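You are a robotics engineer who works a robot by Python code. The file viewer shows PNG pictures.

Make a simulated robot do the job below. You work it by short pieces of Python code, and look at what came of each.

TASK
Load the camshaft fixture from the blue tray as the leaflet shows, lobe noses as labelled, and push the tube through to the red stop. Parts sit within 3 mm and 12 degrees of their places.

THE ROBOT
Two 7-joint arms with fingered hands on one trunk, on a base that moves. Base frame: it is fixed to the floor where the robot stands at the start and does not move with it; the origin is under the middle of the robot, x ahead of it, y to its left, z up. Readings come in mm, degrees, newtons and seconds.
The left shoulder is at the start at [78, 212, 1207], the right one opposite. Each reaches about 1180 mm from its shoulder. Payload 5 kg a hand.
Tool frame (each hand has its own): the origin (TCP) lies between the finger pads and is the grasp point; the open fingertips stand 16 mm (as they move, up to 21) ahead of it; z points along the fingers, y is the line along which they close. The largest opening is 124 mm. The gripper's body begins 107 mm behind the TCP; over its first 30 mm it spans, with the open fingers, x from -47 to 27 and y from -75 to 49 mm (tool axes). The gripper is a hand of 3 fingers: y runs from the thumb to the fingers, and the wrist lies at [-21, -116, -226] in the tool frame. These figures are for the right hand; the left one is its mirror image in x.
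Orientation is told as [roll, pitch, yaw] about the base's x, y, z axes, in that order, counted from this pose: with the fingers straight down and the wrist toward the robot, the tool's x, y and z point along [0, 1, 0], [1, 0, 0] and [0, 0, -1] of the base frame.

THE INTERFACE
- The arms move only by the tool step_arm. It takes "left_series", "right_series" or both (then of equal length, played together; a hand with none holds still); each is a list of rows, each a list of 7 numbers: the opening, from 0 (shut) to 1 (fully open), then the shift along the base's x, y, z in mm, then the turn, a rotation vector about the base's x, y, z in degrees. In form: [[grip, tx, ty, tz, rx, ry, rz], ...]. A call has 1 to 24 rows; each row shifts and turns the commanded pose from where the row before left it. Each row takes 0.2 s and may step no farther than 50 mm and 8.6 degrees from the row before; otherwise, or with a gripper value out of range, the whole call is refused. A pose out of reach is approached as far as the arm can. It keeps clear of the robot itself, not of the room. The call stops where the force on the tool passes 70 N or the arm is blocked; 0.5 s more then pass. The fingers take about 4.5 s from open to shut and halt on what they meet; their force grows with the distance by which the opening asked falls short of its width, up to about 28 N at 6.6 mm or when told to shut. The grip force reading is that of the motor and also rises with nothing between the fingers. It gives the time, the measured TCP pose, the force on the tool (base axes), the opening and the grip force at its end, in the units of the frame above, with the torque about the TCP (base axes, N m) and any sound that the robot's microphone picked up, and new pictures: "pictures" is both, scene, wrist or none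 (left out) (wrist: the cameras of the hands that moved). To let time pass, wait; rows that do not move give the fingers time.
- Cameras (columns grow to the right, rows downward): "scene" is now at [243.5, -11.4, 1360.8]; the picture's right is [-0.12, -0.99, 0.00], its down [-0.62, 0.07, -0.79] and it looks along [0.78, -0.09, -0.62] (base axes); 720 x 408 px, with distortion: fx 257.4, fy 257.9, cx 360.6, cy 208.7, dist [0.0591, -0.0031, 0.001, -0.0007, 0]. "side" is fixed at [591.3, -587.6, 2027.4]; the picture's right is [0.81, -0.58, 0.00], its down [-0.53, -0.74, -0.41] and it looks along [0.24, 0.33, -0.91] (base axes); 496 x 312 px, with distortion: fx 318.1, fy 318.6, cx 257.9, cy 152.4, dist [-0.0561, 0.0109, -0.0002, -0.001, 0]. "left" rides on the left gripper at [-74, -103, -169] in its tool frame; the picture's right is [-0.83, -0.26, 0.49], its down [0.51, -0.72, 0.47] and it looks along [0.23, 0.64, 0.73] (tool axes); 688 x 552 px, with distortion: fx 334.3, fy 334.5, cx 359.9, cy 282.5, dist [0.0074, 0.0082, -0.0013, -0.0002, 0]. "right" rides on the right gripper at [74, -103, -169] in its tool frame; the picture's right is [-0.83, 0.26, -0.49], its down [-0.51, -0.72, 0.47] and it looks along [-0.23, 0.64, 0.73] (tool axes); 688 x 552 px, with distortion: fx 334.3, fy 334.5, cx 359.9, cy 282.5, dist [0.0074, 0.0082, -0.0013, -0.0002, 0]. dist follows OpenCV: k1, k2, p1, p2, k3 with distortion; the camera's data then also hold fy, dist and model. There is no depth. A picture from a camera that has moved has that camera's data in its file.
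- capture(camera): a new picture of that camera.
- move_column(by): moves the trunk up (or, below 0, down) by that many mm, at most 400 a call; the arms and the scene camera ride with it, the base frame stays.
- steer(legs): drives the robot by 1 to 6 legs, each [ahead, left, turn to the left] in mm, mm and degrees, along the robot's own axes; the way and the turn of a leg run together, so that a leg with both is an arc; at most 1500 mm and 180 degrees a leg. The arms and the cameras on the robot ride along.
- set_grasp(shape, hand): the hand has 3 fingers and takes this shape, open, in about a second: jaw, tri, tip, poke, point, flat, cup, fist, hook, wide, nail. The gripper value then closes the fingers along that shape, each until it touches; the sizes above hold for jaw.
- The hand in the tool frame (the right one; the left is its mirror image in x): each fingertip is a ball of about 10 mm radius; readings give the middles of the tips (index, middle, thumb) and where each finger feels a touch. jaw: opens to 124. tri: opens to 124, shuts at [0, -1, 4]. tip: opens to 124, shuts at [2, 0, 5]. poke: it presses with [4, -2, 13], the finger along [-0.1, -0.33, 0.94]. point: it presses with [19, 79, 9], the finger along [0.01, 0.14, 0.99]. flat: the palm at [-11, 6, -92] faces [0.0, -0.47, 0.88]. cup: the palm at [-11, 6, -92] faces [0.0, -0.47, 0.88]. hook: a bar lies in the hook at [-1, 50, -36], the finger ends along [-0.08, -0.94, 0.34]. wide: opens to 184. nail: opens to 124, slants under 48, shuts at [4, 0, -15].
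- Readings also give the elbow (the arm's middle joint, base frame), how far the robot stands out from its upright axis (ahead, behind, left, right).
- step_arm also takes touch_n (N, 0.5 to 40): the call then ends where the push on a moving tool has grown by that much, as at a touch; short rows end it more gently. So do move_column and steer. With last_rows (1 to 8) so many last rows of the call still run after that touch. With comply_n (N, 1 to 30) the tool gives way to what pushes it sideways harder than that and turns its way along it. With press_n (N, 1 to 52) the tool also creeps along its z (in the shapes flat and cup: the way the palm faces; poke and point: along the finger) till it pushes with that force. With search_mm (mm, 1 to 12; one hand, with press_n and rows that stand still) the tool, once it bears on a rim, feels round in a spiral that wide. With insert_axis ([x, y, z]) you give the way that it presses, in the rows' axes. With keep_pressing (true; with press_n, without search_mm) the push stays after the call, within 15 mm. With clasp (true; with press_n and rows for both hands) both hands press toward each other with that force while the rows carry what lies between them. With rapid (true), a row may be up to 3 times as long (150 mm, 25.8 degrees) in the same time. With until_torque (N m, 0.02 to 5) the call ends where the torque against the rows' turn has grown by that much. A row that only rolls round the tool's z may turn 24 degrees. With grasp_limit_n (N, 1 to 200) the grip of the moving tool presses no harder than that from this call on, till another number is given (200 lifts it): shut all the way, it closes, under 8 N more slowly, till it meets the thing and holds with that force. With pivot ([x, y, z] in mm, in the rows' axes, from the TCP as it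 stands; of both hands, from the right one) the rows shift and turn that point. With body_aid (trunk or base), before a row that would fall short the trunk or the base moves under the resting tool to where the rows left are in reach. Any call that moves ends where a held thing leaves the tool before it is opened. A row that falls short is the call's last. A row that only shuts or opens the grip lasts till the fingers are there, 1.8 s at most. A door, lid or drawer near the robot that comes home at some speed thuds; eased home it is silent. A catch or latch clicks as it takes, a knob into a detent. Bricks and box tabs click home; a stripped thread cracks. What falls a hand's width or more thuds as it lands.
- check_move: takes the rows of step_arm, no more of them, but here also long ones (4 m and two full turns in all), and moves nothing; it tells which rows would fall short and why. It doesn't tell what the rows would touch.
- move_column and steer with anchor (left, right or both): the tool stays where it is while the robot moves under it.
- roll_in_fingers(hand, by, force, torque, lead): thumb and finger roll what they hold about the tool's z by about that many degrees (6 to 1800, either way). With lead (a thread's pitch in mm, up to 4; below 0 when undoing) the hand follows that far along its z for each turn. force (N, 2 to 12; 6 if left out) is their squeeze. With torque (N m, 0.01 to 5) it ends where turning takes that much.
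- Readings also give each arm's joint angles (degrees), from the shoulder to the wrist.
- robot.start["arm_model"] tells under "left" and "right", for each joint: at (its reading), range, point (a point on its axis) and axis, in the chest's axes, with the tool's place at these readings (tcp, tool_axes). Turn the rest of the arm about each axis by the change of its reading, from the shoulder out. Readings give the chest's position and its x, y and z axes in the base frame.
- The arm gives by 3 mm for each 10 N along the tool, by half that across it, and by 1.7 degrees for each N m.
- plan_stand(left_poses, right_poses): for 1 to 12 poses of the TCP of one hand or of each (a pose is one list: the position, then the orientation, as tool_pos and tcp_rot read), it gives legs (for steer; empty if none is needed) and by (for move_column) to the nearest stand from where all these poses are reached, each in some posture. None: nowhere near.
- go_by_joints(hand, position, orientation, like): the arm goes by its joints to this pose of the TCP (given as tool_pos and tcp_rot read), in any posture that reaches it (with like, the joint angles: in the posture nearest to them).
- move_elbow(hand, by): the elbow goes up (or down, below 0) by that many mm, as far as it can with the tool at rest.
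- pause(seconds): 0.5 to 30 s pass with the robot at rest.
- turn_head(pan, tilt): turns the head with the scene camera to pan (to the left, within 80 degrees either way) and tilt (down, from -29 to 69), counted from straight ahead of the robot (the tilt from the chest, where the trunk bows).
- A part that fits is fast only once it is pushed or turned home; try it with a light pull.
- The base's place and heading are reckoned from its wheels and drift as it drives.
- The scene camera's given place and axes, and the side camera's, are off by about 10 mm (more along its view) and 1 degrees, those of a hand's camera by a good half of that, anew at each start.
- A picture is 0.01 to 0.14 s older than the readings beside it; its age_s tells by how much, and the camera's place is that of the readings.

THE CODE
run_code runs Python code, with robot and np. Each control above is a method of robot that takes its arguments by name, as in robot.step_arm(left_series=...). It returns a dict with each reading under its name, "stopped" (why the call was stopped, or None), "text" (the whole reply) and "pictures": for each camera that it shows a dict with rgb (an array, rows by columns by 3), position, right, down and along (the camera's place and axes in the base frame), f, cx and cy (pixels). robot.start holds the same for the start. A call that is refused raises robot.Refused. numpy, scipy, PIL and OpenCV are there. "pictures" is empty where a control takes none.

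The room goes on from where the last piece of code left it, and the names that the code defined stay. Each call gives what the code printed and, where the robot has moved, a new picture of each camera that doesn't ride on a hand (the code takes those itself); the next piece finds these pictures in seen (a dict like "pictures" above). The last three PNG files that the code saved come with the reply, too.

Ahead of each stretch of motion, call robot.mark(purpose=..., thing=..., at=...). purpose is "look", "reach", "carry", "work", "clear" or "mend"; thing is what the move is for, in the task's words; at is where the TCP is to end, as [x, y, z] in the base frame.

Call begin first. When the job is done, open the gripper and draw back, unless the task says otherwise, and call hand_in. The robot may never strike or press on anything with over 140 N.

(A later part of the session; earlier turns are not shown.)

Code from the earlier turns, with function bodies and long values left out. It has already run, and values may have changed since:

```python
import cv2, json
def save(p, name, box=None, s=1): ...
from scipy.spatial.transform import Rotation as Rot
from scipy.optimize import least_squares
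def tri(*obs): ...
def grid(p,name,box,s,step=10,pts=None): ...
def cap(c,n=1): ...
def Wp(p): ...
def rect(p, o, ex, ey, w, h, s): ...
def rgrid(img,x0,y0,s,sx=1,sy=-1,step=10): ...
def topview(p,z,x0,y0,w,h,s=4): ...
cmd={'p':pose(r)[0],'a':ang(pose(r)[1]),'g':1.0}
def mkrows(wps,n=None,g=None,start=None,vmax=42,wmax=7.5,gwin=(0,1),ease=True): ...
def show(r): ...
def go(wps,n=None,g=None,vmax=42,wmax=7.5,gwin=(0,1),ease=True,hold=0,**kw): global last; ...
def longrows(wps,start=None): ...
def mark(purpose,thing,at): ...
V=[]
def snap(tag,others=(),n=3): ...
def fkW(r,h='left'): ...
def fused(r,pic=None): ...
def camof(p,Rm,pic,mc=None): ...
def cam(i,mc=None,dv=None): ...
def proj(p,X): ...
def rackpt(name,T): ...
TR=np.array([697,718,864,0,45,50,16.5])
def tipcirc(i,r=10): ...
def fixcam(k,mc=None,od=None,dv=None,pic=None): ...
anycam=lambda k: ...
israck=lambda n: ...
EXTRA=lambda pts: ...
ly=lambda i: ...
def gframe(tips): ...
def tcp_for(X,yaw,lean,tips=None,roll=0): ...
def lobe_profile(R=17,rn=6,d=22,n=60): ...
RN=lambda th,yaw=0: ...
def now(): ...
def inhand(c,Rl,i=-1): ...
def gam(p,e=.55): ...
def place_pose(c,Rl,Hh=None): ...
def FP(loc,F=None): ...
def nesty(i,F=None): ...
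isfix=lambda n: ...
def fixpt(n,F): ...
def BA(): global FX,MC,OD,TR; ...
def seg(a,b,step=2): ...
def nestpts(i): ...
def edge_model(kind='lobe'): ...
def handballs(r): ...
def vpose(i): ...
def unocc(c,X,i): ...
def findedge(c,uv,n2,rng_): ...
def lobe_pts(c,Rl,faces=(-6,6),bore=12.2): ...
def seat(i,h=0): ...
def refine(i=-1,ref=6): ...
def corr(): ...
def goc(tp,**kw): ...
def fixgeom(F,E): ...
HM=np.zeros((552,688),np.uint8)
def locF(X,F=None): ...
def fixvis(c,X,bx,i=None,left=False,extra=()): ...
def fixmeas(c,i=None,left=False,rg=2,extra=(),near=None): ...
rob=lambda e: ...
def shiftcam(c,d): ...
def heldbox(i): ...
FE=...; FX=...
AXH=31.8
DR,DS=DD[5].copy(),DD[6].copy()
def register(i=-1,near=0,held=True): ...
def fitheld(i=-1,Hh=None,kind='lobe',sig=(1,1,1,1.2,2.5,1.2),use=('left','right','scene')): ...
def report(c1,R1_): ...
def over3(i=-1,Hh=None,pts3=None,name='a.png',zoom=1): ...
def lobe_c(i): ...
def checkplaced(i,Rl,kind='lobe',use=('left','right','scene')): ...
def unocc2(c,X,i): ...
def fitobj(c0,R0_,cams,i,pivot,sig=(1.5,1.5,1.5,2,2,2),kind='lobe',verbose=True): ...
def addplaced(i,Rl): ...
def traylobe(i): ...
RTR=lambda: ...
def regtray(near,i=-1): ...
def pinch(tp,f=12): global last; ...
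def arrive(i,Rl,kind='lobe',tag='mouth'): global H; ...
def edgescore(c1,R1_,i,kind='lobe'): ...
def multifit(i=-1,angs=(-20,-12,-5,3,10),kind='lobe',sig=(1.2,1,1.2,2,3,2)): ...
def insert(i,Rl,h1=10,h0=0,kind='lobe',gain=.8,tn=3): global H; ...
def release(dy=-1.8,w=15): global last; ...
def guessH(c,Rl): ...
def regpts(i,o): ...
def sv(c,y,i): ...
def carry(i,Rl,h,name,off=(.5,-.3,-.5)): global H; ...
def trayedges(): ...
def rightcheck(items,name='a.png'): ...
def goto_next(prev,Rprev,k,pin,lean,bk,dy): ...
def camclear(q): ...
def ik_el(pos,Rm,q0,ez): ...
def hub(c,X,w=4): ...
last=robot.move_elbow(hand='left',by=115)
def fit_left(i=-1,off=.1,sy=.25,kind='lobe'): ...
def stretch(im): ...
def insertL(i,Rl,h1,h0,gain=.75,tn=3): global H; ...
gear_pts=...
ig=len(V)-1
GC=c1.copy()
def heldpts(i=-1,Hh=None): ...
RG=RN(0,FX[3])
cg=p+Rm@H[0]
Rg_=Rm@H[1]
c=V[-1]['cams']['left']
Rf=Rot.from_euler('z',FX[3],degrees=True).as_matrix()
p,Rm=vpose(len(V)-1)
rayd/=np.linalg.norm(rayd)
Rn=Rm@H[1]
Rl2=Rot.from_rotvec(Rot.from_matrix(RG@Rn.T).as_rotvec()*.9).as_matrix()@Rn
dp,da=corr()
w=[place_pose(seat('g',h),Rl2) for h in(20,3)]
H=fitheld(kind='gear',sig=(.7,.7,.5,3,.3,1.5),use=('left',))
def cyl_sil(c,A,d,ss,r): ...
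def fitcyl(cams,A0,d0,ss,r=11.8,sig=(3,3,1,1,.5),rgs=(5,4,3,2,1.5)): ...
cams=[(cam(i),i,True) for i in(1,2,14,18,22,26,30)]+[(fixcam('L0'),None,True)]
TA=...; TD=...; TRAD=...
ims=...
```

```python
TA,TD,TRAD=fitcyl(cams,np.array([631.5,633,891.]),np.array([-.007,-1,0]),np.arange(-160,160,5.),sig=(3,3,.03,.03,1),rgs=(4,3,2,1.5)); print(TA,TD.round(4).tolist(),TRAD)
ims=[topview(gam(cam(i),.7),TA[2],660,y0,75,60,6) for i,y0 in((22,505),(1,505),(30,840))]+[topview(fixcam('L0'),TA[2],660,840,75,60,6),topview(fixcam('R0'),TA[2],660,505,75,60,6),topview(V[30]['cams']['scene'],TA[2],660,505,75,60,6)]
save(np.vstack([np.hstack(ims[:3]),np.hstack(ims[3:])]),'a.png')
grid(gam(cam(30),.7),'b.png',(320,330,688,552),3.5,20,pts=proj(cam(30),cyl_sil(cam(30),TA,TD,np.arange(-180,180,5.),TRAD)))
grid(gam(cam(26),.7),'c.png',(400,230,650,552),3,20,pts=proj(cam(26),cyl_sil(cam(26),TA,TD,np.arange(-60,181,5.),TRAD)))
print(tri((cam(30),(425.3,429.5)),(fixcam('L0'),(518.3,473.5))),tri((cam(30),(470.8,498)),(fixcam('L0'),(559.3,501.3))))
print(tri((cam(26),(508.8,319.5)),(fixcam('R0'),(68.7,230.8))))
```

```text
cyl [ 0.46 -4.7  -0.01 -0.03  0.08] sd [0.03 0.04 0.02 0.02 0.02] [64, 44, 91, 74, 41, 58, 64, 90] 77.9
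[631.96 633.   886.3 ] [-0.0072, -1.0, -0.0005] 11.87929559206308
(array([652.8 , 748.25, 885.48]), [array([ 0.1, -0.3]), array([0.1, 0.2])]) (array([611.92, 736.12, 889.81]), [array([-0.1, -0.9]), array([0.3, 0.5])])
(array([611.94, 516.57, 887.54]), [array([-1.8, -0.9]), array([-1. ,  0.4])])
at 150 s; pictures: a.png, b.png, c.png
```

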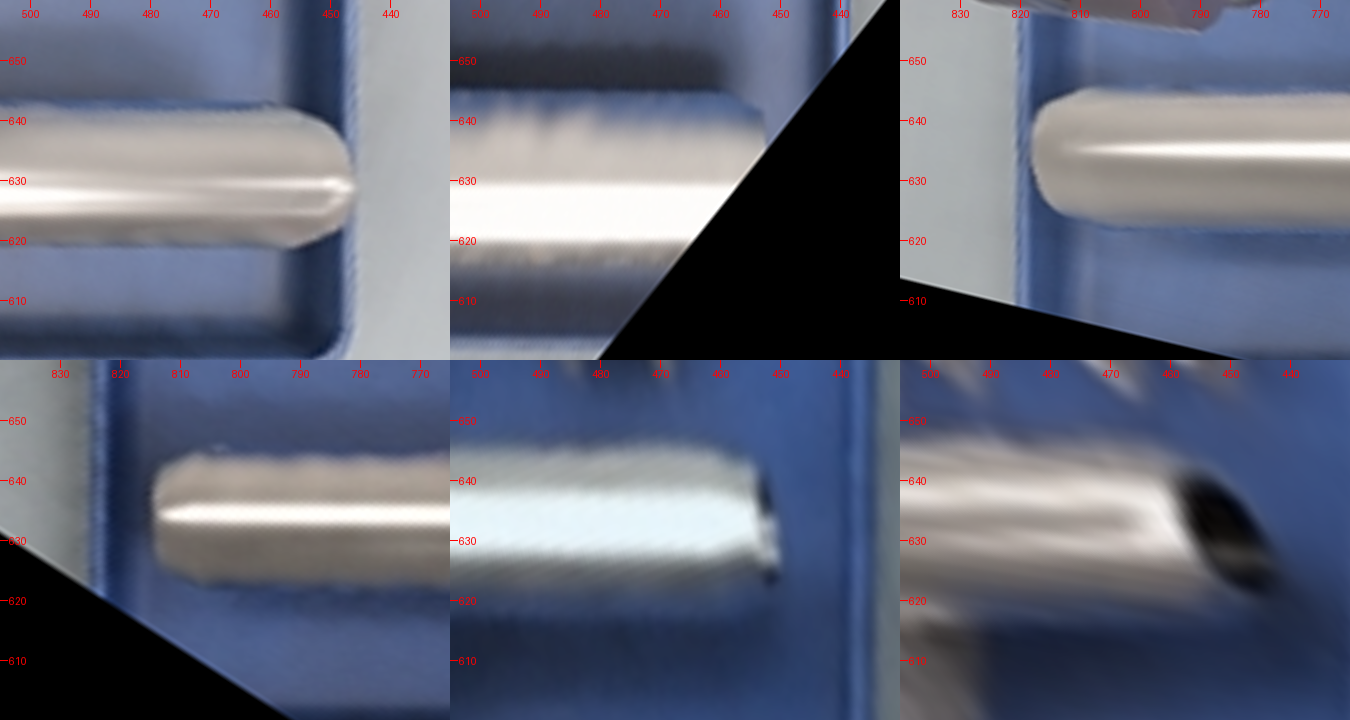

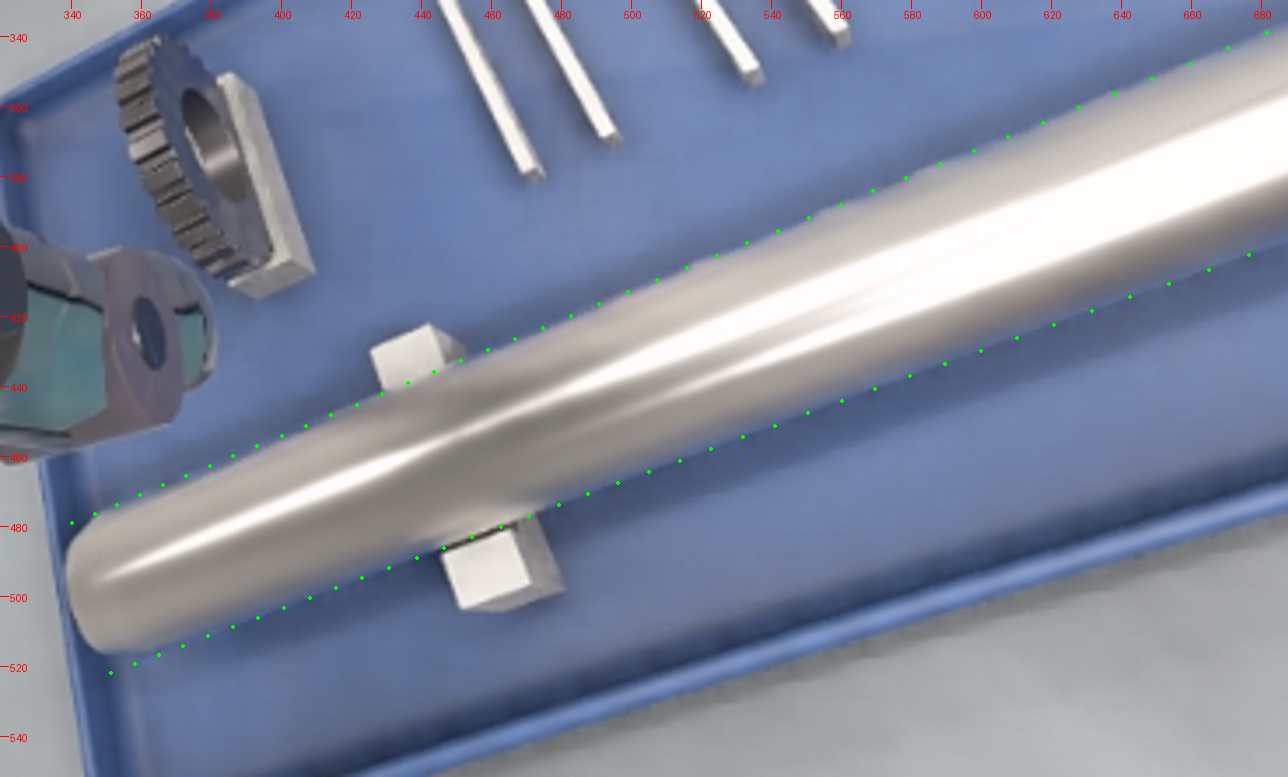

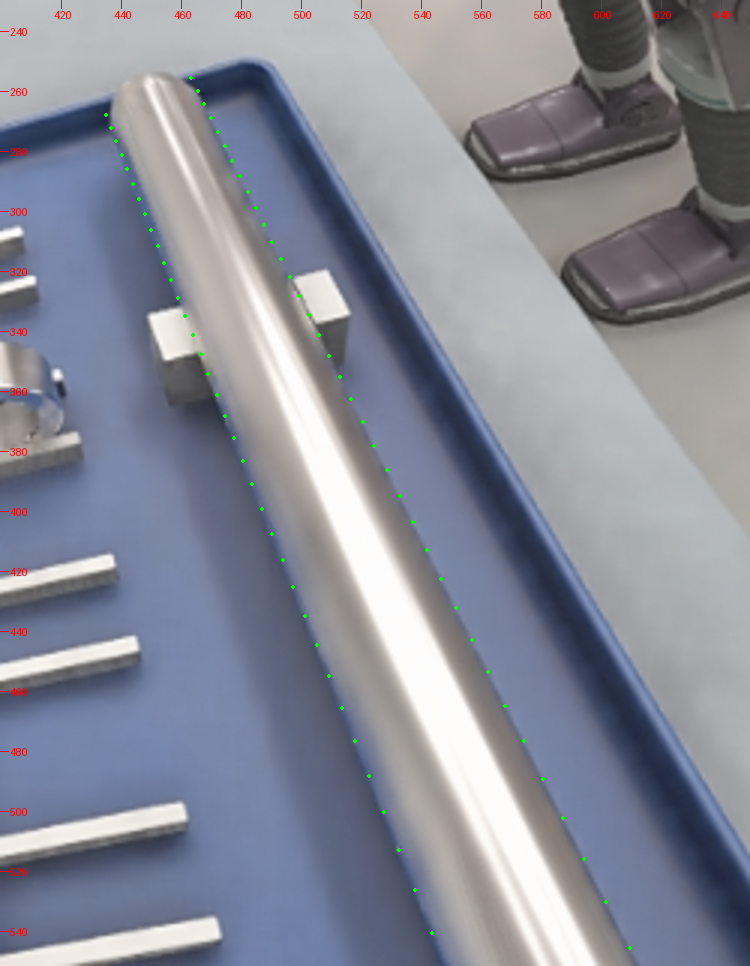

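```python
TC=TA+TD*0.5
p0,a0=cmd['p'].copy(),cmd['a'].copy()
mark('clear','gear',p0+[0,0,60])
last=robot.step_arm(left_series=[[57/124,0,0,0,0,0,0]]); cmd['g']=57/124; show(last)
go([(p0+[0,0,25],a0),(p0+[-3,6,62],a0)],vmax=22)
v=snap('relg',['right','scene'],4); register(near=nesty('g'),held=False); checkplaced('g',RG,'gear',use=('left',))
c=v['cams']['left']; uv=proj(c,gear_pts(seat('g'),RG)); m=uv.mean(0).astype(int); grid(gam(c),'c.png',(m[0]-70,m[1]-70,m[0]+110,m[1]+70),6,pts=uv)
tp=(TC+[0,0,3.5+42],np.array([TR[3],0,0]))
mark('reach','tube',TC+[0,0,3.5])
last=robot.set_grasp(shape='jaw',hand='left'); cmd['g']=1.; show(last)
go([([655,270,1000],(0,-1,-1)),(tp[0]+[0,-12,30],tp[1]),tp],g=42/124,vmax=44,gwin=(0,.85))
snap('neart',['right','scene'],6); Xw=regtray(3); c=cam(len(V)-1)
v=V[-1]; v['cams']={'right':shiftcam(fixcam('R1',pic=v['right']),DR+[-.1,.1,0,0,0,0]),'scene':shiftcam(fixcam('S1',pic=v['scene']),DS)}; checkplaced('g',RG,'gear')
grid(gam(v['right'],.7),'a.png',(0,225,310,440),4.2)
grid(gam(c,.7),'b.png',(250,200,688,500),3,20,pts=proj(c,np.vstack([Xw,cyl_sil(c,TA,TD,np.arange(-180,181,5.),TRAD)])))
```

```text
t 152.1 stop None | p [ 677.96 -104.98  916.2 ] a [ 1.64 -1.95 -1.84] | cmd [ 677.01 -104.4   916.64] [ 1.67 -2.16 -1.93] | F [-0.31 -0.32 -0.1 ] T [-0.01 -0.02  0.03] open 57.4 gf 0.1
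   tips [[-0.1, 38.7, 4.6], [12.7, -3.5, -56.5], [-0.9, -40.3, 3.1]] q [122.8, 22.1, -102.2, 114.3, 48.8, -82.1, 101.1] elbow [ 532.  355. 1225.] chest z 1216.6
    left_mean force : [-0.06, 0.09, -0.51]
    right_mean force : [-0.04, 0.27, -0.14]
    left joints allow a turn about the tool's z of : [250.0, -80.0]
t 153.3 stop None | p [674.53 -97.36 978.6 ] a [ 1.54 -1.95 -1.85] | cmd [674.01 -98.4  978.64] [ 1.67 -2.16 -1.93] | F [ 0.13 -0.57  0.4 ] T [-0.01  0.01  0.03] open 56.3 gf 0.0
   tips [[0.1, 37.9, 5.0], [12.7, -3.5, -56.5], [-0.9, -40.3, 3.1]] q [126.6, 23.6, -98.7, 115.9, 54.1, -84.2, 98.7] elbow [ 525.  366. 1258.] chest z 1218.2
    left joints allow a turn about the tool's z of : [250.0, -90.0]
view 33 relg
  reg left [ 0.66  0.53  0.77  0.03 -0.12  0.06] 549
  reg right [-0.35 -0.1   0.19  0.03  0.   -0.01] 580
  reg scene [-0.02  0.02  0.19 -0.01 -0.02 -0.  ] 774
  fit d [ 0.26  0.07 -0.03  0.68 -0.05  0.24] sd [0.68 0.4  1.25 0.44 6.   0.38] n [125] cost 15.2
  in fixture frame: centre [  0.26 -62.29  -0.03] yaw 0.24 roll 0.68 nose 0.0
t 154.2 stop None | p [674.69 -97.83 978.1 ] a [ 1.54 -1.95 -1.85] | cmd [674.01 -98.4  978.64] [ 1.67 -2.16 -1.93] | F [ 0.77 -0.56  0.1 ] T [-0.02  0.01 -0.02] open 117.2 gf 0.0
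   tips [[-6.1, 69.7, 4.9], [15.8, 69.5, 5.1], [-0.5, -71.9, 2.1]] q [126.6, 23.6, -98.7, 115.9, 54.2, -84.2, 98.7] elbow [ 525.  366. 1258.] chest z 1218.2
t 158.8 stop None | p [630.44 633.19 931.6 ] a [-0.6  0.1  0. ] | cmd [631.95 632.5  931.8 ] [-0.41  0.    0.  ] | F [ 0.01 -0.95 -0.1 ] T [ 0.03  0.01 -0.01] open 40.5 gf 0.2
   tips [[-8.5, 30.7, 4.8], [14.8, 31.6, 4.3], [0.2, -31.9, 4.1]] q [128.1, 94.4, -103.7, 103.0, 81.7, -48.5, 10.8] elbow [  75.  686. 1199.] chest z 1215.7
    left joints allow a turn about the tool's z of : [170.0, -160.0]
view 34 neart
  regtray [-0.43 -0.05 -0.48 -0.05  0.06  0.04] 208
  fit d [ 0.01 -0.03 -0.02  0.55 -0.04  0.47] sd [0.62 0.34 1.1  0.67 6.   0.58] n [125, 71] cost 10.8
  in fixture frame: centre [  0.01 -62.39  -0.02] yaw 0.47 roll 0.55 nose 0.0
at 159 s; pictures: scene, side, c.png, a.png, b.png
```

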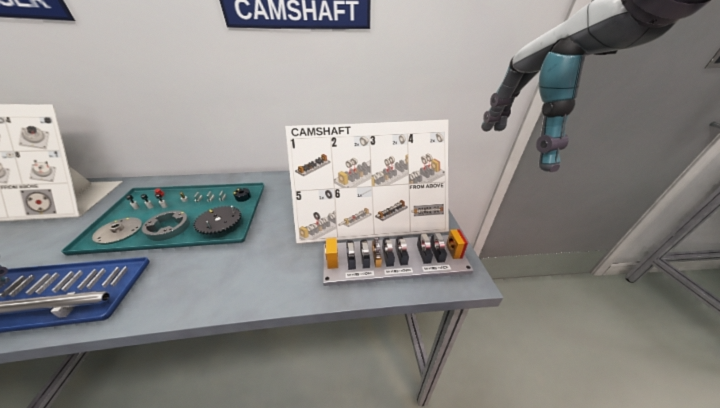

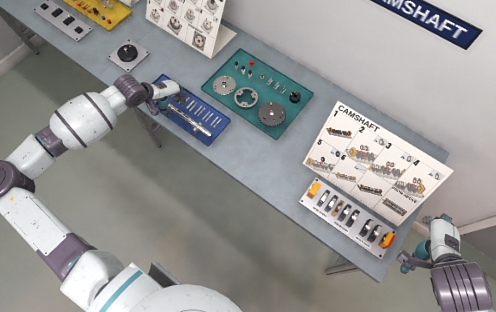

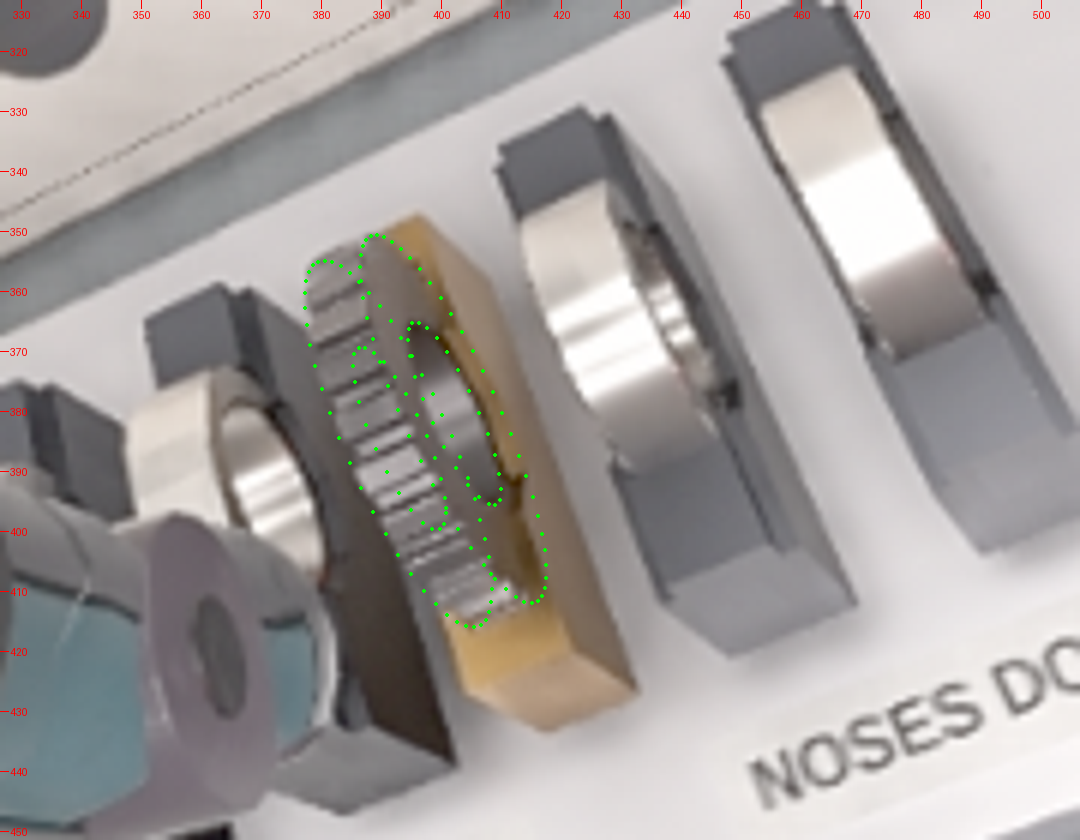

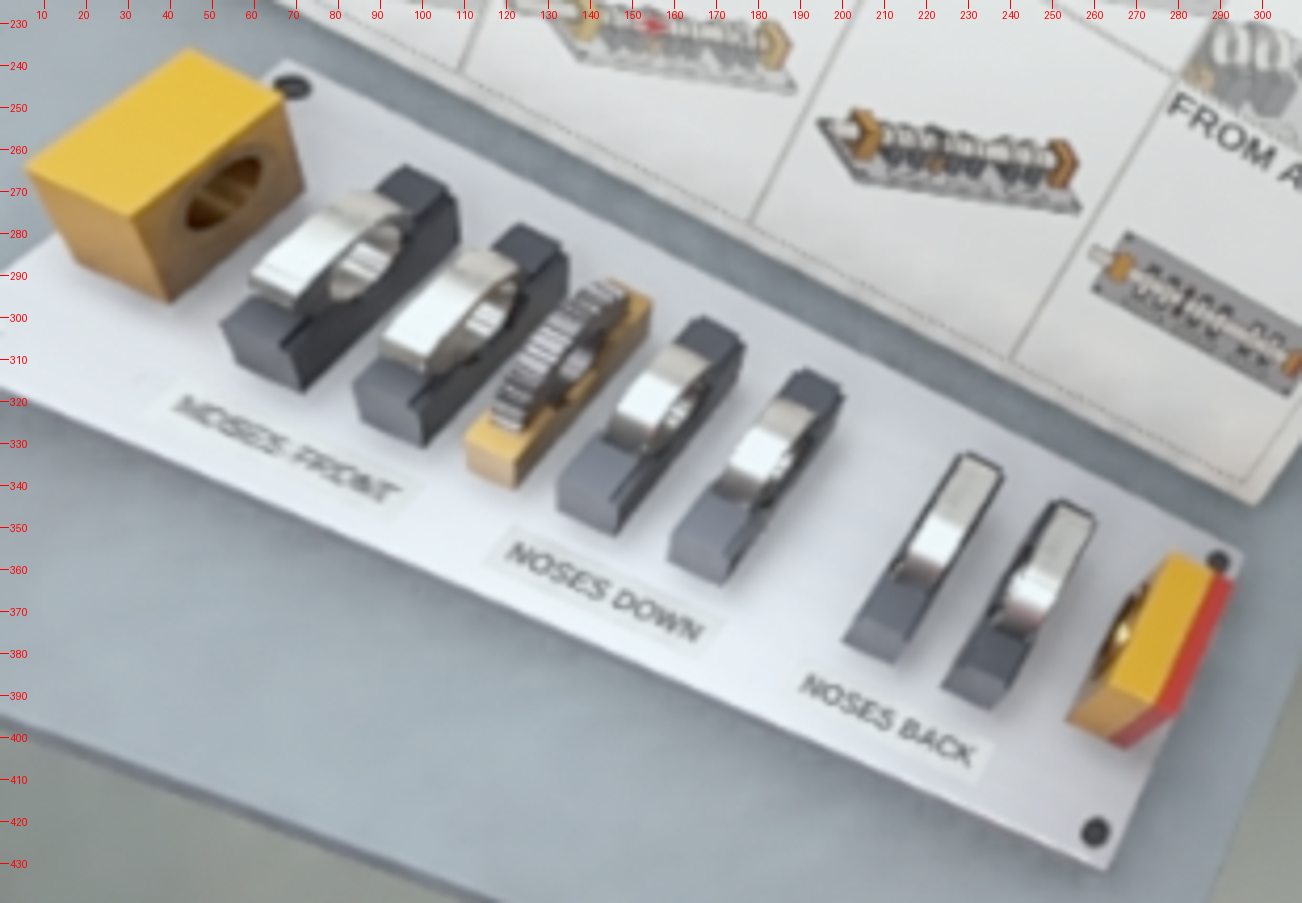

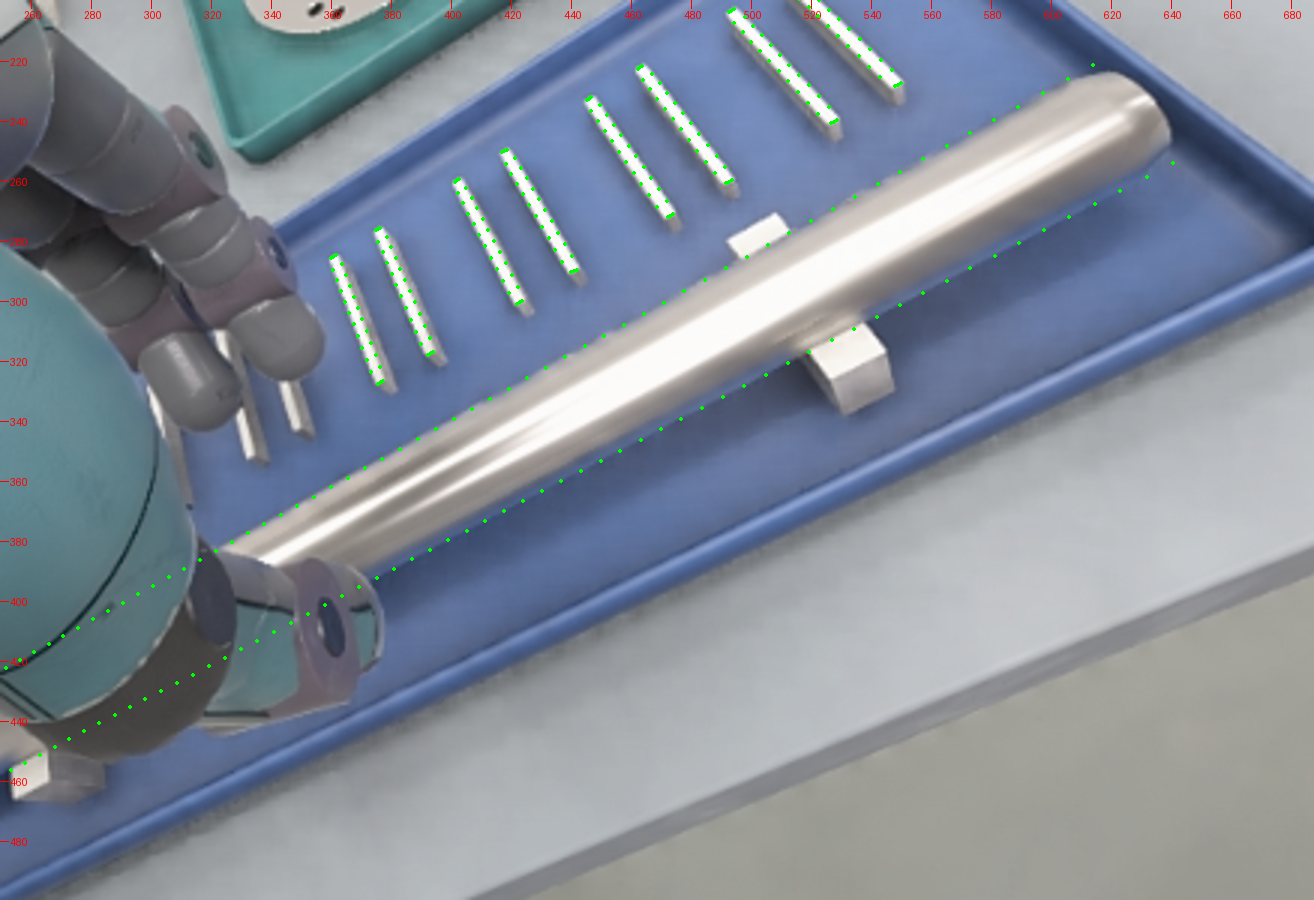

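```python
ok=pinch((TC+[1,0,3],np.array([TR[3],0,0])),f=25)
dv=V[-1]['dv']; p,Rm=fused(last); p=p+dv[:3]; HT=(Rm.T@(TC-p),Rm.T@TD); print(HT)
v=snap('gript'); v['dv']=dv; c=cam(len(V)-1)
grid(gam(c,.7),'b.png',(250,130,688,450),3,20,pts=proj(c,cyl_sil(c,TC,TD,np.arange(-180,181,5.),TRAD)))
```

```text
t 161.3 stop stopped in row 7 (left hand): the force on the tool changed by as much as was asked; the commanded pose now lies on the row's line, as far along as the tool got | p [633.96 632.37 892.7 ] a [-0.6  0.1  0. ] | cmd [633.96 632.37 892.7 ] [-0.14 -0.08  0.06] | F [0.12 0.38 1.  ] T [-0.01 -0.02  0.  ] open 40.5 gf 0.0
   tips [[-8.5, 30.7, 4.8], [14.8, 31.6, 4.3], [0.2, -31.9, 4.1]] q [124.5, 93.4, -105.2, 102.0, 80.3, -43.5, 11.9] elbow [  85.  688. 1198.] chest z 1215.7
    left_touch : [None, None, [-4.9, -36.9, 17.5]]
    left joints allow a turn about the tool's z of : [170.0, -160.0]
    stopped in row 7 (left hand) : the force on the tool changed by as much as was asked; the commanded pose now lies on the row's line, as far along as the tool got
(array([ 0.29, -2.06,  7.17]), array([-1.,  0.,  0.]))
view 35 gript
at 161 s; pictures: scene, side, b.png
```

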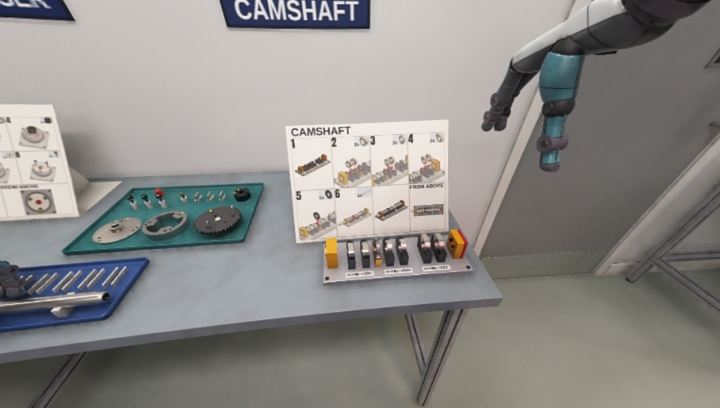

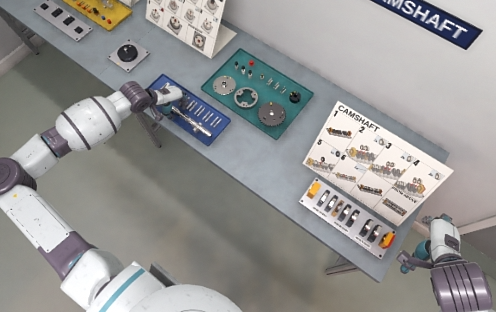

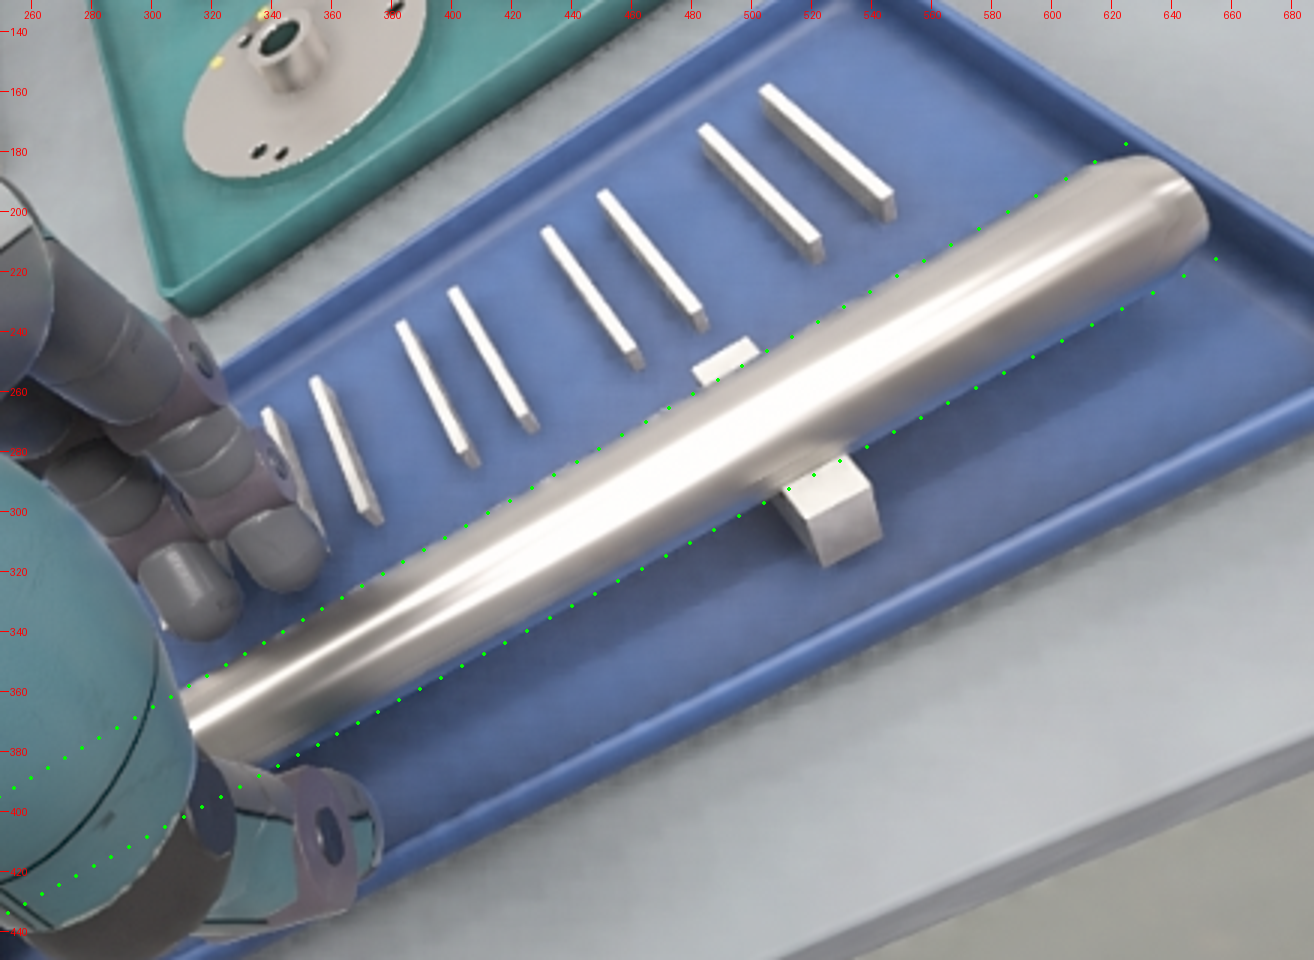

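```python
last=robot.step_arm(left_series=[[30/124,0,0,1,0,0,0],[30/124,0,0,0,0,0,0]]); cmd['g']=30/124; cmd['p']=cmd['p']+[0,0,1]; show(last)
go([(cmd['p']+[0,0,-5],cmd['a'])],n=2,touch_n=5)
if not last['stopped']:
    last=robot.step_arm(left_series=[[0,0,0,0,0,0,0]],grasp_limit_n=25); cmd['g']=0; show(last)
v=snap('gript'); regtray(4); p,Rm=vpose(len(V)-1); HT=(Rm.T@(TC-p),Rm.T@TD); print(HT); c=cam(len(V)-1)
grid(gam(c,.7),'b.png',(250,130,688,450),3,20,pts=proj(c,cyl_sil(c,TC,TD,np.arange(-180,181,5.),TRAD)))
```

```text
t 162.1 stop None | p [633.46 631.8  894.  ] a [-0.6  0.  -0. ] | cmd [633.96 632.37 893.7 ] [-0.14 -0.08  0.06] | F [-0.44 -0.38  0.5 ] T [-0.   -0.01 -0.02] open 30.2 gf 0.0
   tips [[-8.9, 23.8, 4.8], [14.5, 25.0, 5.4], [-0.5, -26.2, 3.3]] q [124.5, 93.4, -105.1, 102.1, 80.3, -43.6, 11.9] elbow [  80.  686. 1198.] chest z 1215.7
    left joints allow a turn about the tool's z of : [170.0, -160.0]
t 162.8 stop None | p [634.32 631.52 888.7 ] a [-0.6  0.1  0. ] | cmd [633.96 632.37 888.7 ] [-0.14 -0.08  0.06] | F [0.37 0.51 0.8 ] T [ 0.01 -0.03  0.  ] open 29.5 gf 0.1
   tips [[-8.9, 23.8, 4.8], [14.9, 24.1, 5.4], [0.7, -27.6, 3.4]] q [124.1, 93.3, -105.3, 102.0, 80.1, -42.9, 12.0] elbow [  86.  689. 1198.] chest z 1215.7
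    left joints allow a turn about the tool's z of : [170.0, -160.0]
t 164.8 stop None | p [634.81 633.05 887.7 ] a [-0.6  0.1  0. ] | cmd [633.96 632.37 888.7 ] [-0.14 -0.08  0.06] | F [-1.09 -1.75  0.1 ] T [ 0.03  0.02 -0.02] open 16.7 gf 25.6
   tips [[-8.4, 18.4, 5.8], [14.9, 18.4, 4.6], [0.2, -19.6, 2.6]] q [124.0, 93.3, -105.3, 101.8, 80.3, -43.0, 11.8] elbow [  86.  686. 1198.] chest z 1215.7
    left_mean force : [-0.16, -0.36, 0.12]
    left_touch : [[-8.4, 10.4, 3.3], [15.6, 11.4, 2.7], [0.7, -12.3, 3.0]]
    right_mean force : [0.02, 0.04, 0.07]
    left joints allow a turn about the tool's z of : [170.0, -160.0]
view 36 gript
  regtray [-1.17 -0.67 -0.38 -0.05  0.1   0.  ] 194
(array([ 0.26, -1.17,  2.3 ]), array([-1.,  0.,  0.]))
at 165 s; pictures: scene, side, b.png
```

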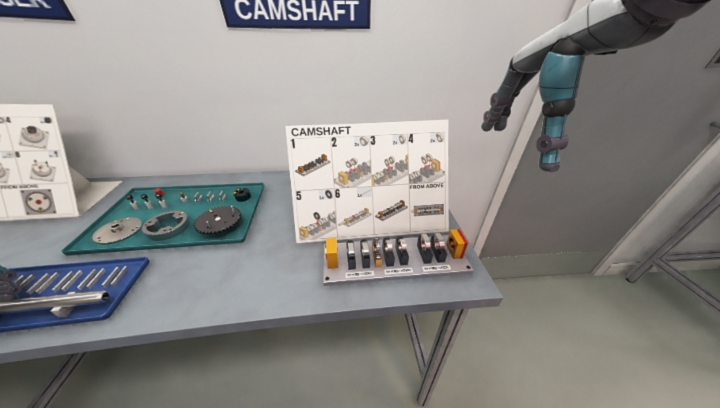

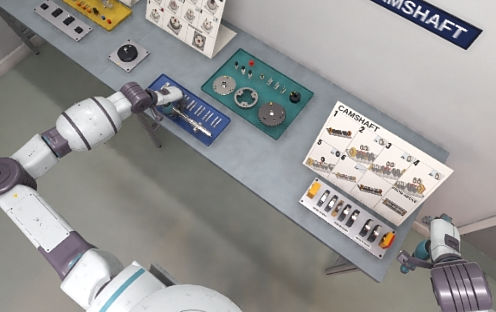

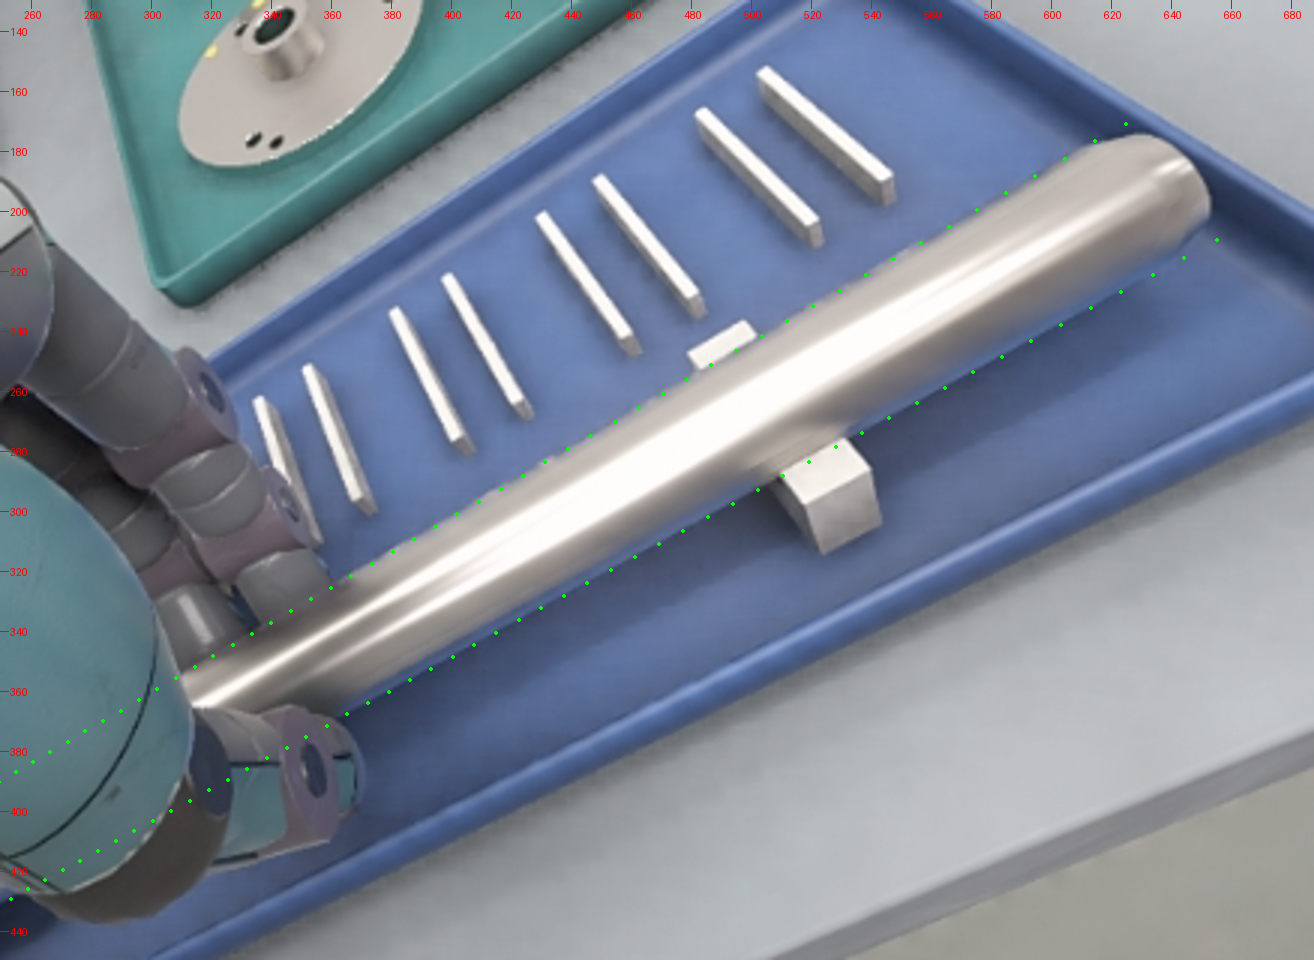

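```python
AXD=Rot.from_euler('z',FX[3],degrees=True).apply([0,-1,0]); ENT=FP([0,FE[2],AXH]); print(ENT)
tgt=ENT-AXD*(180+50)+[1.5,0,2.3+16]
mark('carry','tube',ENT-AXD*190+[1.5,0,2.3])
p0,a0=cmd['p'].copy(),cmd['a'].copy()
go([(p0+[0,0,16],a0),(p0+[4,-12,48],a0),([660,450,942],a0),(tgt,a0)],vmax=26)
snap('tube1',['right','scene'],6)
def tubefit(i=-1,s0=15,s1=168,sig=(1.2,1.2,4,4,.15),rgs=(8,6,4,3,2,1.5),use=('left','right','scene')):
    i=i%len(V); p,Rm=vpose(i); C=V[i]['cams']
    A,d,r1=fitcyl([(C[k],i,k=='left') for k in use],p+Rm@HT[0],Rm@HT[1],np.arange(s0,s1,2.),TRAD,sig,rgs)
    dl=Rot.from_euler('z',-FX[3],degrees=True).apply(d); print('  mid',locF(A)-[0,FE[2],AXH],'tip',locF(A+180*d)-[0,FE[2],AXH],'yaw',np.degrees(dl[0]).round(2),'pitch',np.degrees(dl[2]).round(2))
    return (Rm.T@(A-p),Rm.T@d)
def tubeshow(i=-1):
    i=i%len(V); p,Rm=vpose(i); C=V[i]['cams']; A,d=p+Rm@HT[0],Rm@HT[1]
    grid(gam(C['left'],.7),'a.png',(290,20,688,420),2.8,20,pts=proj(C['left'],cyl_sil(C['left'],A,d,np.arange(-30,181,5.),TRAD)))
    grid(gam(C['scene'],.7),'b.png',(120,200,480,310),4,20,pts=proj(C['scene'],cyl_sil(C['scene'],A,d,np.arange(-180,181,10.),TRAD)))
register(near=50,held=False); HT0=HT; HT=tubefit(); print(HT); tubeshow()
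```

```text
[677.2   13.41 905.75]
t 168.7 stop None | p [680.87 243.62 924.4 ] a [-0.6  0.1  0.1] | cmd [680.57 243.4  924.05] [-0.14 -0.08  0.06] | F [ 0.07 -0.76 -6.6 ] T [ 0.02 -0.02  0.03] open 16.7 gf 25.2
   tips [[-8.4, 18.4, 5.8], [14.9, 18.4, 4.6], [0.2, -19.6, 2.6]] q [124.0, 64.7, -102.2, 124.3, 52.1, -65.4, 69.1] elbow [ 313.  626. 1214.] chest z 1212.9
    left_touch : [[-8.0, 11.1, 4.1], [15.0, 10.8, 3.6], [0.5, -13.0, 3.7]]
    left joints allow a turn about the tool's z of : [220.0, -110.0]
view 37 tube1
  reg left [-0.69 -0.21 -0.37  0.03  0.02 -0.07] 9
  reg right [ 0.02  0.35 -0.14 -0.05 -0.04  0.01] 853
  reg scene [ 0.06  0.06 -0.69  0.04  0.12  0.04] 799
cyl [ 1.92 -0.34  4.96 -6.81 -0.17] sd [0.59 0.85 0.47 0.67 0.07] [133, 0, 109] 43.1
  mid [  2.74 229.9   16.56] tip [18.2  51.89 -5.2 ] yaw 4.92 pitch -6.93
(array([0.29, 0.75, 2.64]), array([-0.99,  0.09,  0.12]))
at 169 s; pictures: scene, side, a.png, b.png
```

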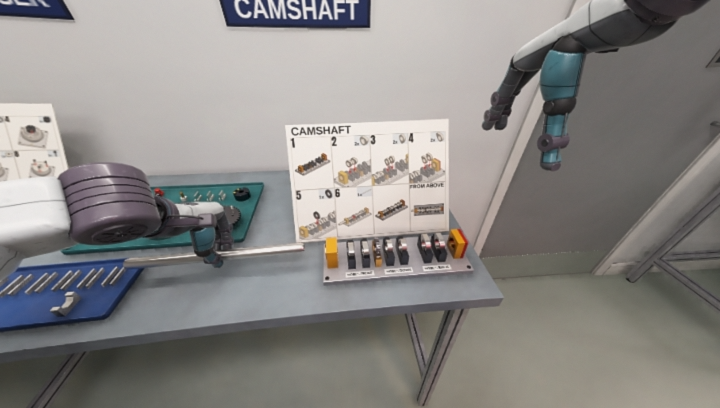

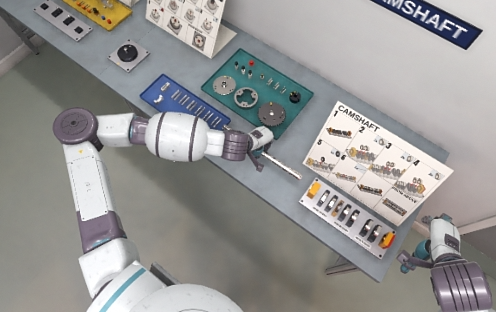

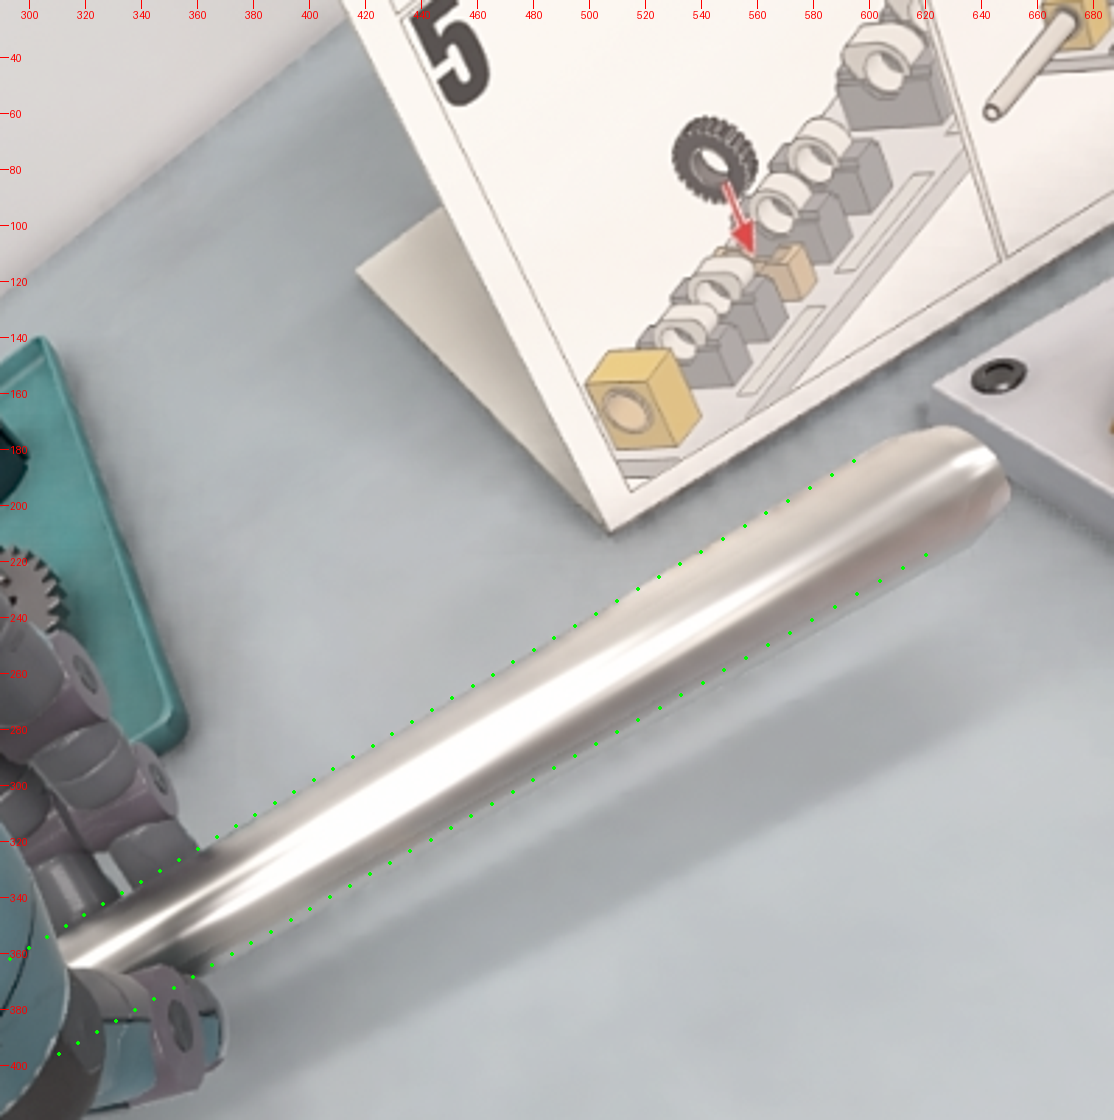

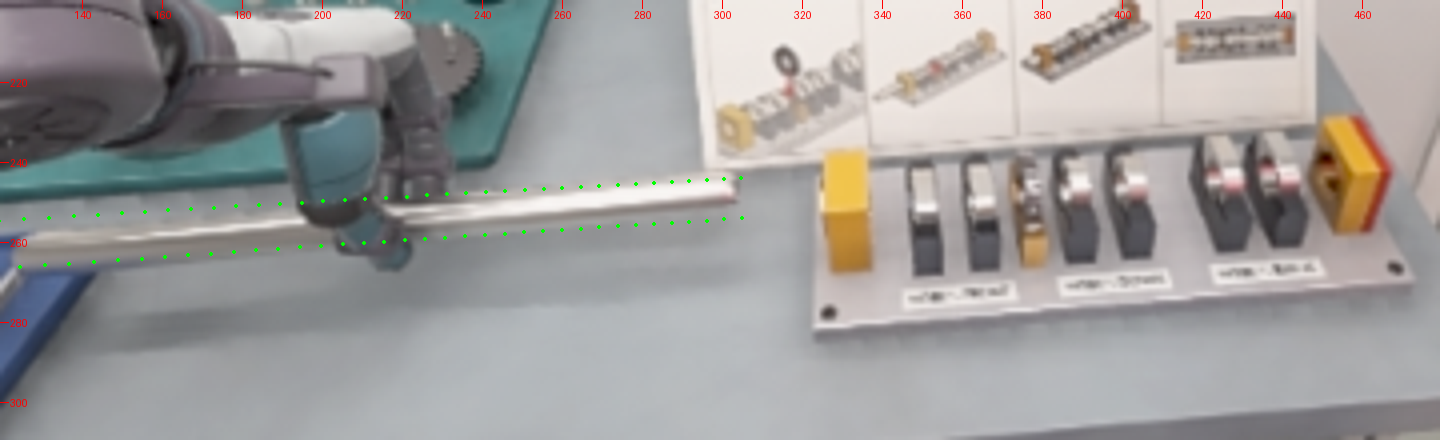

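```python
def endarc(c,A,d,s_,r_):
    Pp=A+s_*d; w=c['position']-Pp; w-=(w@d)*d; w/=np.linalg.norm(w); n=np.cross(d,w); th=np.radians(np.linspace(-55,55,23))
    return Pp+r_*(np.outer(np.cos(th),w)+np.outer(np.sin(th),n))
def arcmeas(c,X,rg):
    uv=proj(c,X); t2=np.gradient(uv,axis=0); n2=np.c_[-t2[:,1],t2[:,0]]/np.linalg.norm(t2,axis=1)[:,None]; off,w=findedge(c,uv,n2,rg); return uv+off[:,None]*n2,n2,np.sqrt(w)
for i in (34,36):
    c=cam(i); x=np.array([180,9.5])
    for rg in(5,3,2):
        tg,n2,w=arcmeas(c,endarc(c,TC,TD,*x),rg); x=least_squares(lambda x:np.r_[(x[1]-9.5)/.5,w*rob(((proj(c,endarc(c,TC,TD,*x))-tg)*n2).sum(1)/.5)],x).x
    print(i,x)
ENDP=x
def tubefit(i=-1,sig=(1,1,2,2),rgs=(5,4,3,2,1.5),use=('left','right','scene'),s1=168,tip=True):
    i=i%len(V); p,Rm=vpose(i); C=V[i]['cams']; A0,d0=p+Rm@HT[0],Rm@HT[1]; x=np.zeros(4)
    def g_(x): d=d0+np.radians([x[2],0,x[3]]); return A0+[x[0],0,x[1]],d/np.linalg.norm(d)
    for rg in rgs:
        A,d=g_(x); dat=[]
        for k in use:
            c=C[k]; ss=np.arange(15,s1,2.) if k!='scene' else np.r_[np.arange(-168,-30,4.),np.arange(30,s1,4.)]
            X=cyl_sil(c,A,d,ss,TRAD); uv=proj(c,X); h,w_=c['rgb'].shape[:2]; vis=(uv[:,0]>4)&(uv[:,0]<w_-5)&(uv[:,1]>4)&(uv[:,1]<h-5)&unocc(c,X,i)
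            if k=='left': vis[vis]&=HM[uv[vis,1].astype(int),uv[vis,0].astype(int)]==0
            if not vis.any(): continue
            uv=uv[vis]; t2=proj(c,X[vis]+.1*d)-uv; n2=np.c_[-t2[:,1],t2[:,0]]/np.linalg.norm(t2,axis=1)[:,None]; off,w=findedge(c,uv,n2,rg if k=='left' else max(1.25,rg/2.5)); dat.append((c,ss,vis,uv+off[:,None]*n2,n2,np.sqrt(w)))
        c=C['left']
        if tip: tg,n2,w=arcmeas(c,endarc(c,A,d,*ENDP),rg)
        def f(x):
            A,d=g_(x); return np.concatenate([x/sig]+[D_[5]*rob(((proj(D_[0],cyl_sil(D_[0],A,d,D_[1],TRAD)[D_[2]])-D_[3])*D_[4]).sum(1)/.7) for D_ in dat]+([1.5*w*rob(((proj(c,endarc(c,A,d,*ENDP))-tg)*n2).sum(1)/.5)] if tip else []))
        s=least_squares(f,x); x=s.x
    A,d=g_(x); dl=Rot.from_euler('z',-FX[3],degrees=True).apply(d)
    print('  d',x,'sd',np.sqrt(np.diag(np.linalg.inv(s.jac.T@s.jac))),'mid',locF(A)-[0,FE[2],AXH],'tip',locF(A+180*d)-[0,FE[2],AXH],'yaw',np.degrees(dl[0]).round(2),'pitch',np.degrees(dl[2]).round(2))
    return (Rm.T@(A-p),Rm.T@d)
def tubeshow(i=-1):
    i=i%len(V); p,Rm=vpose(i); C=V[i]['cams']; A,d=p+Rm@HT[0],Rm@HT[1]; c=C['left']
    th=np.linspace(0,6.28,30); ring=FP(np.c_[12.2*np.cos(th),np.full(30,FE[2]),AXH+12.2*np.sin(th)])
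    grid(gam(c,.7),'a.png',(440,100,688,320),4.5,20,pts=proj(c,np.vstack([cyl_sil(c,A,d,np.arange(-30,174,5.),TRAD),endarc(c,A,d,*ENDP),ring])))
    grid(gam(C['scene'],.7),'b.png',(120,200,480,310),4,20,pts=proj(C['scene'],cyl_sil(C['scene'],A,d,np.arange(-180,181,10.),TRAD)))
V[-1]['cams']['side']=fixcam('D0',pic=Wp(cap('side',8)))
HT=(HT0[0]+[0,0,.7],HT0[1]); tubefit(use=('left',)); tubefit(use=('left','scene','side')); HT=tubefit(); print(HT[0],HT[1].round(4).tolist()); tubeshow()
p,Rm=vpose(len(V)-1); c=V[-1]['cams']['side']; grid(c,'c.png',(240,125,340,210),9,pts=proj(c,cyl_sil(c,p+Rm@HT[0],Rm@HT[1],np.arange(0,181,10.),TRAD)))
```

```text
34 [179.97   9.25]
36 [179.25   9.31]
  d [0.69 0.75 0.39 0.27] sd [0.5  0.74 0.18 0.26] mid [  1.52 229.89  16.96] tip [ 2.77 49.89 17.21] yaw 0.4 pitch 0.08
  d [ 1.37 -0.78  0.16  0.83] sd [0.4  0.53 0.15 0.19] mid [  2.2  229.9   15.43] tip [ 2.75 49.91 17.41] yaw 0.18 pitch 0.63
  d [ 1.41 -0.82  0.14  0.84] sd [0.42 0.54 0.15 0.19] mid [  2.24 229.9   15.38] tip [ 2.73 49.91 17.41] yaw 0.15 pitch 0.65
[0.28 0.25 3.82] [-0.9999, 0.0073, -0.0132]
at 169 s; pictures: a.png, b.png, c.png
```

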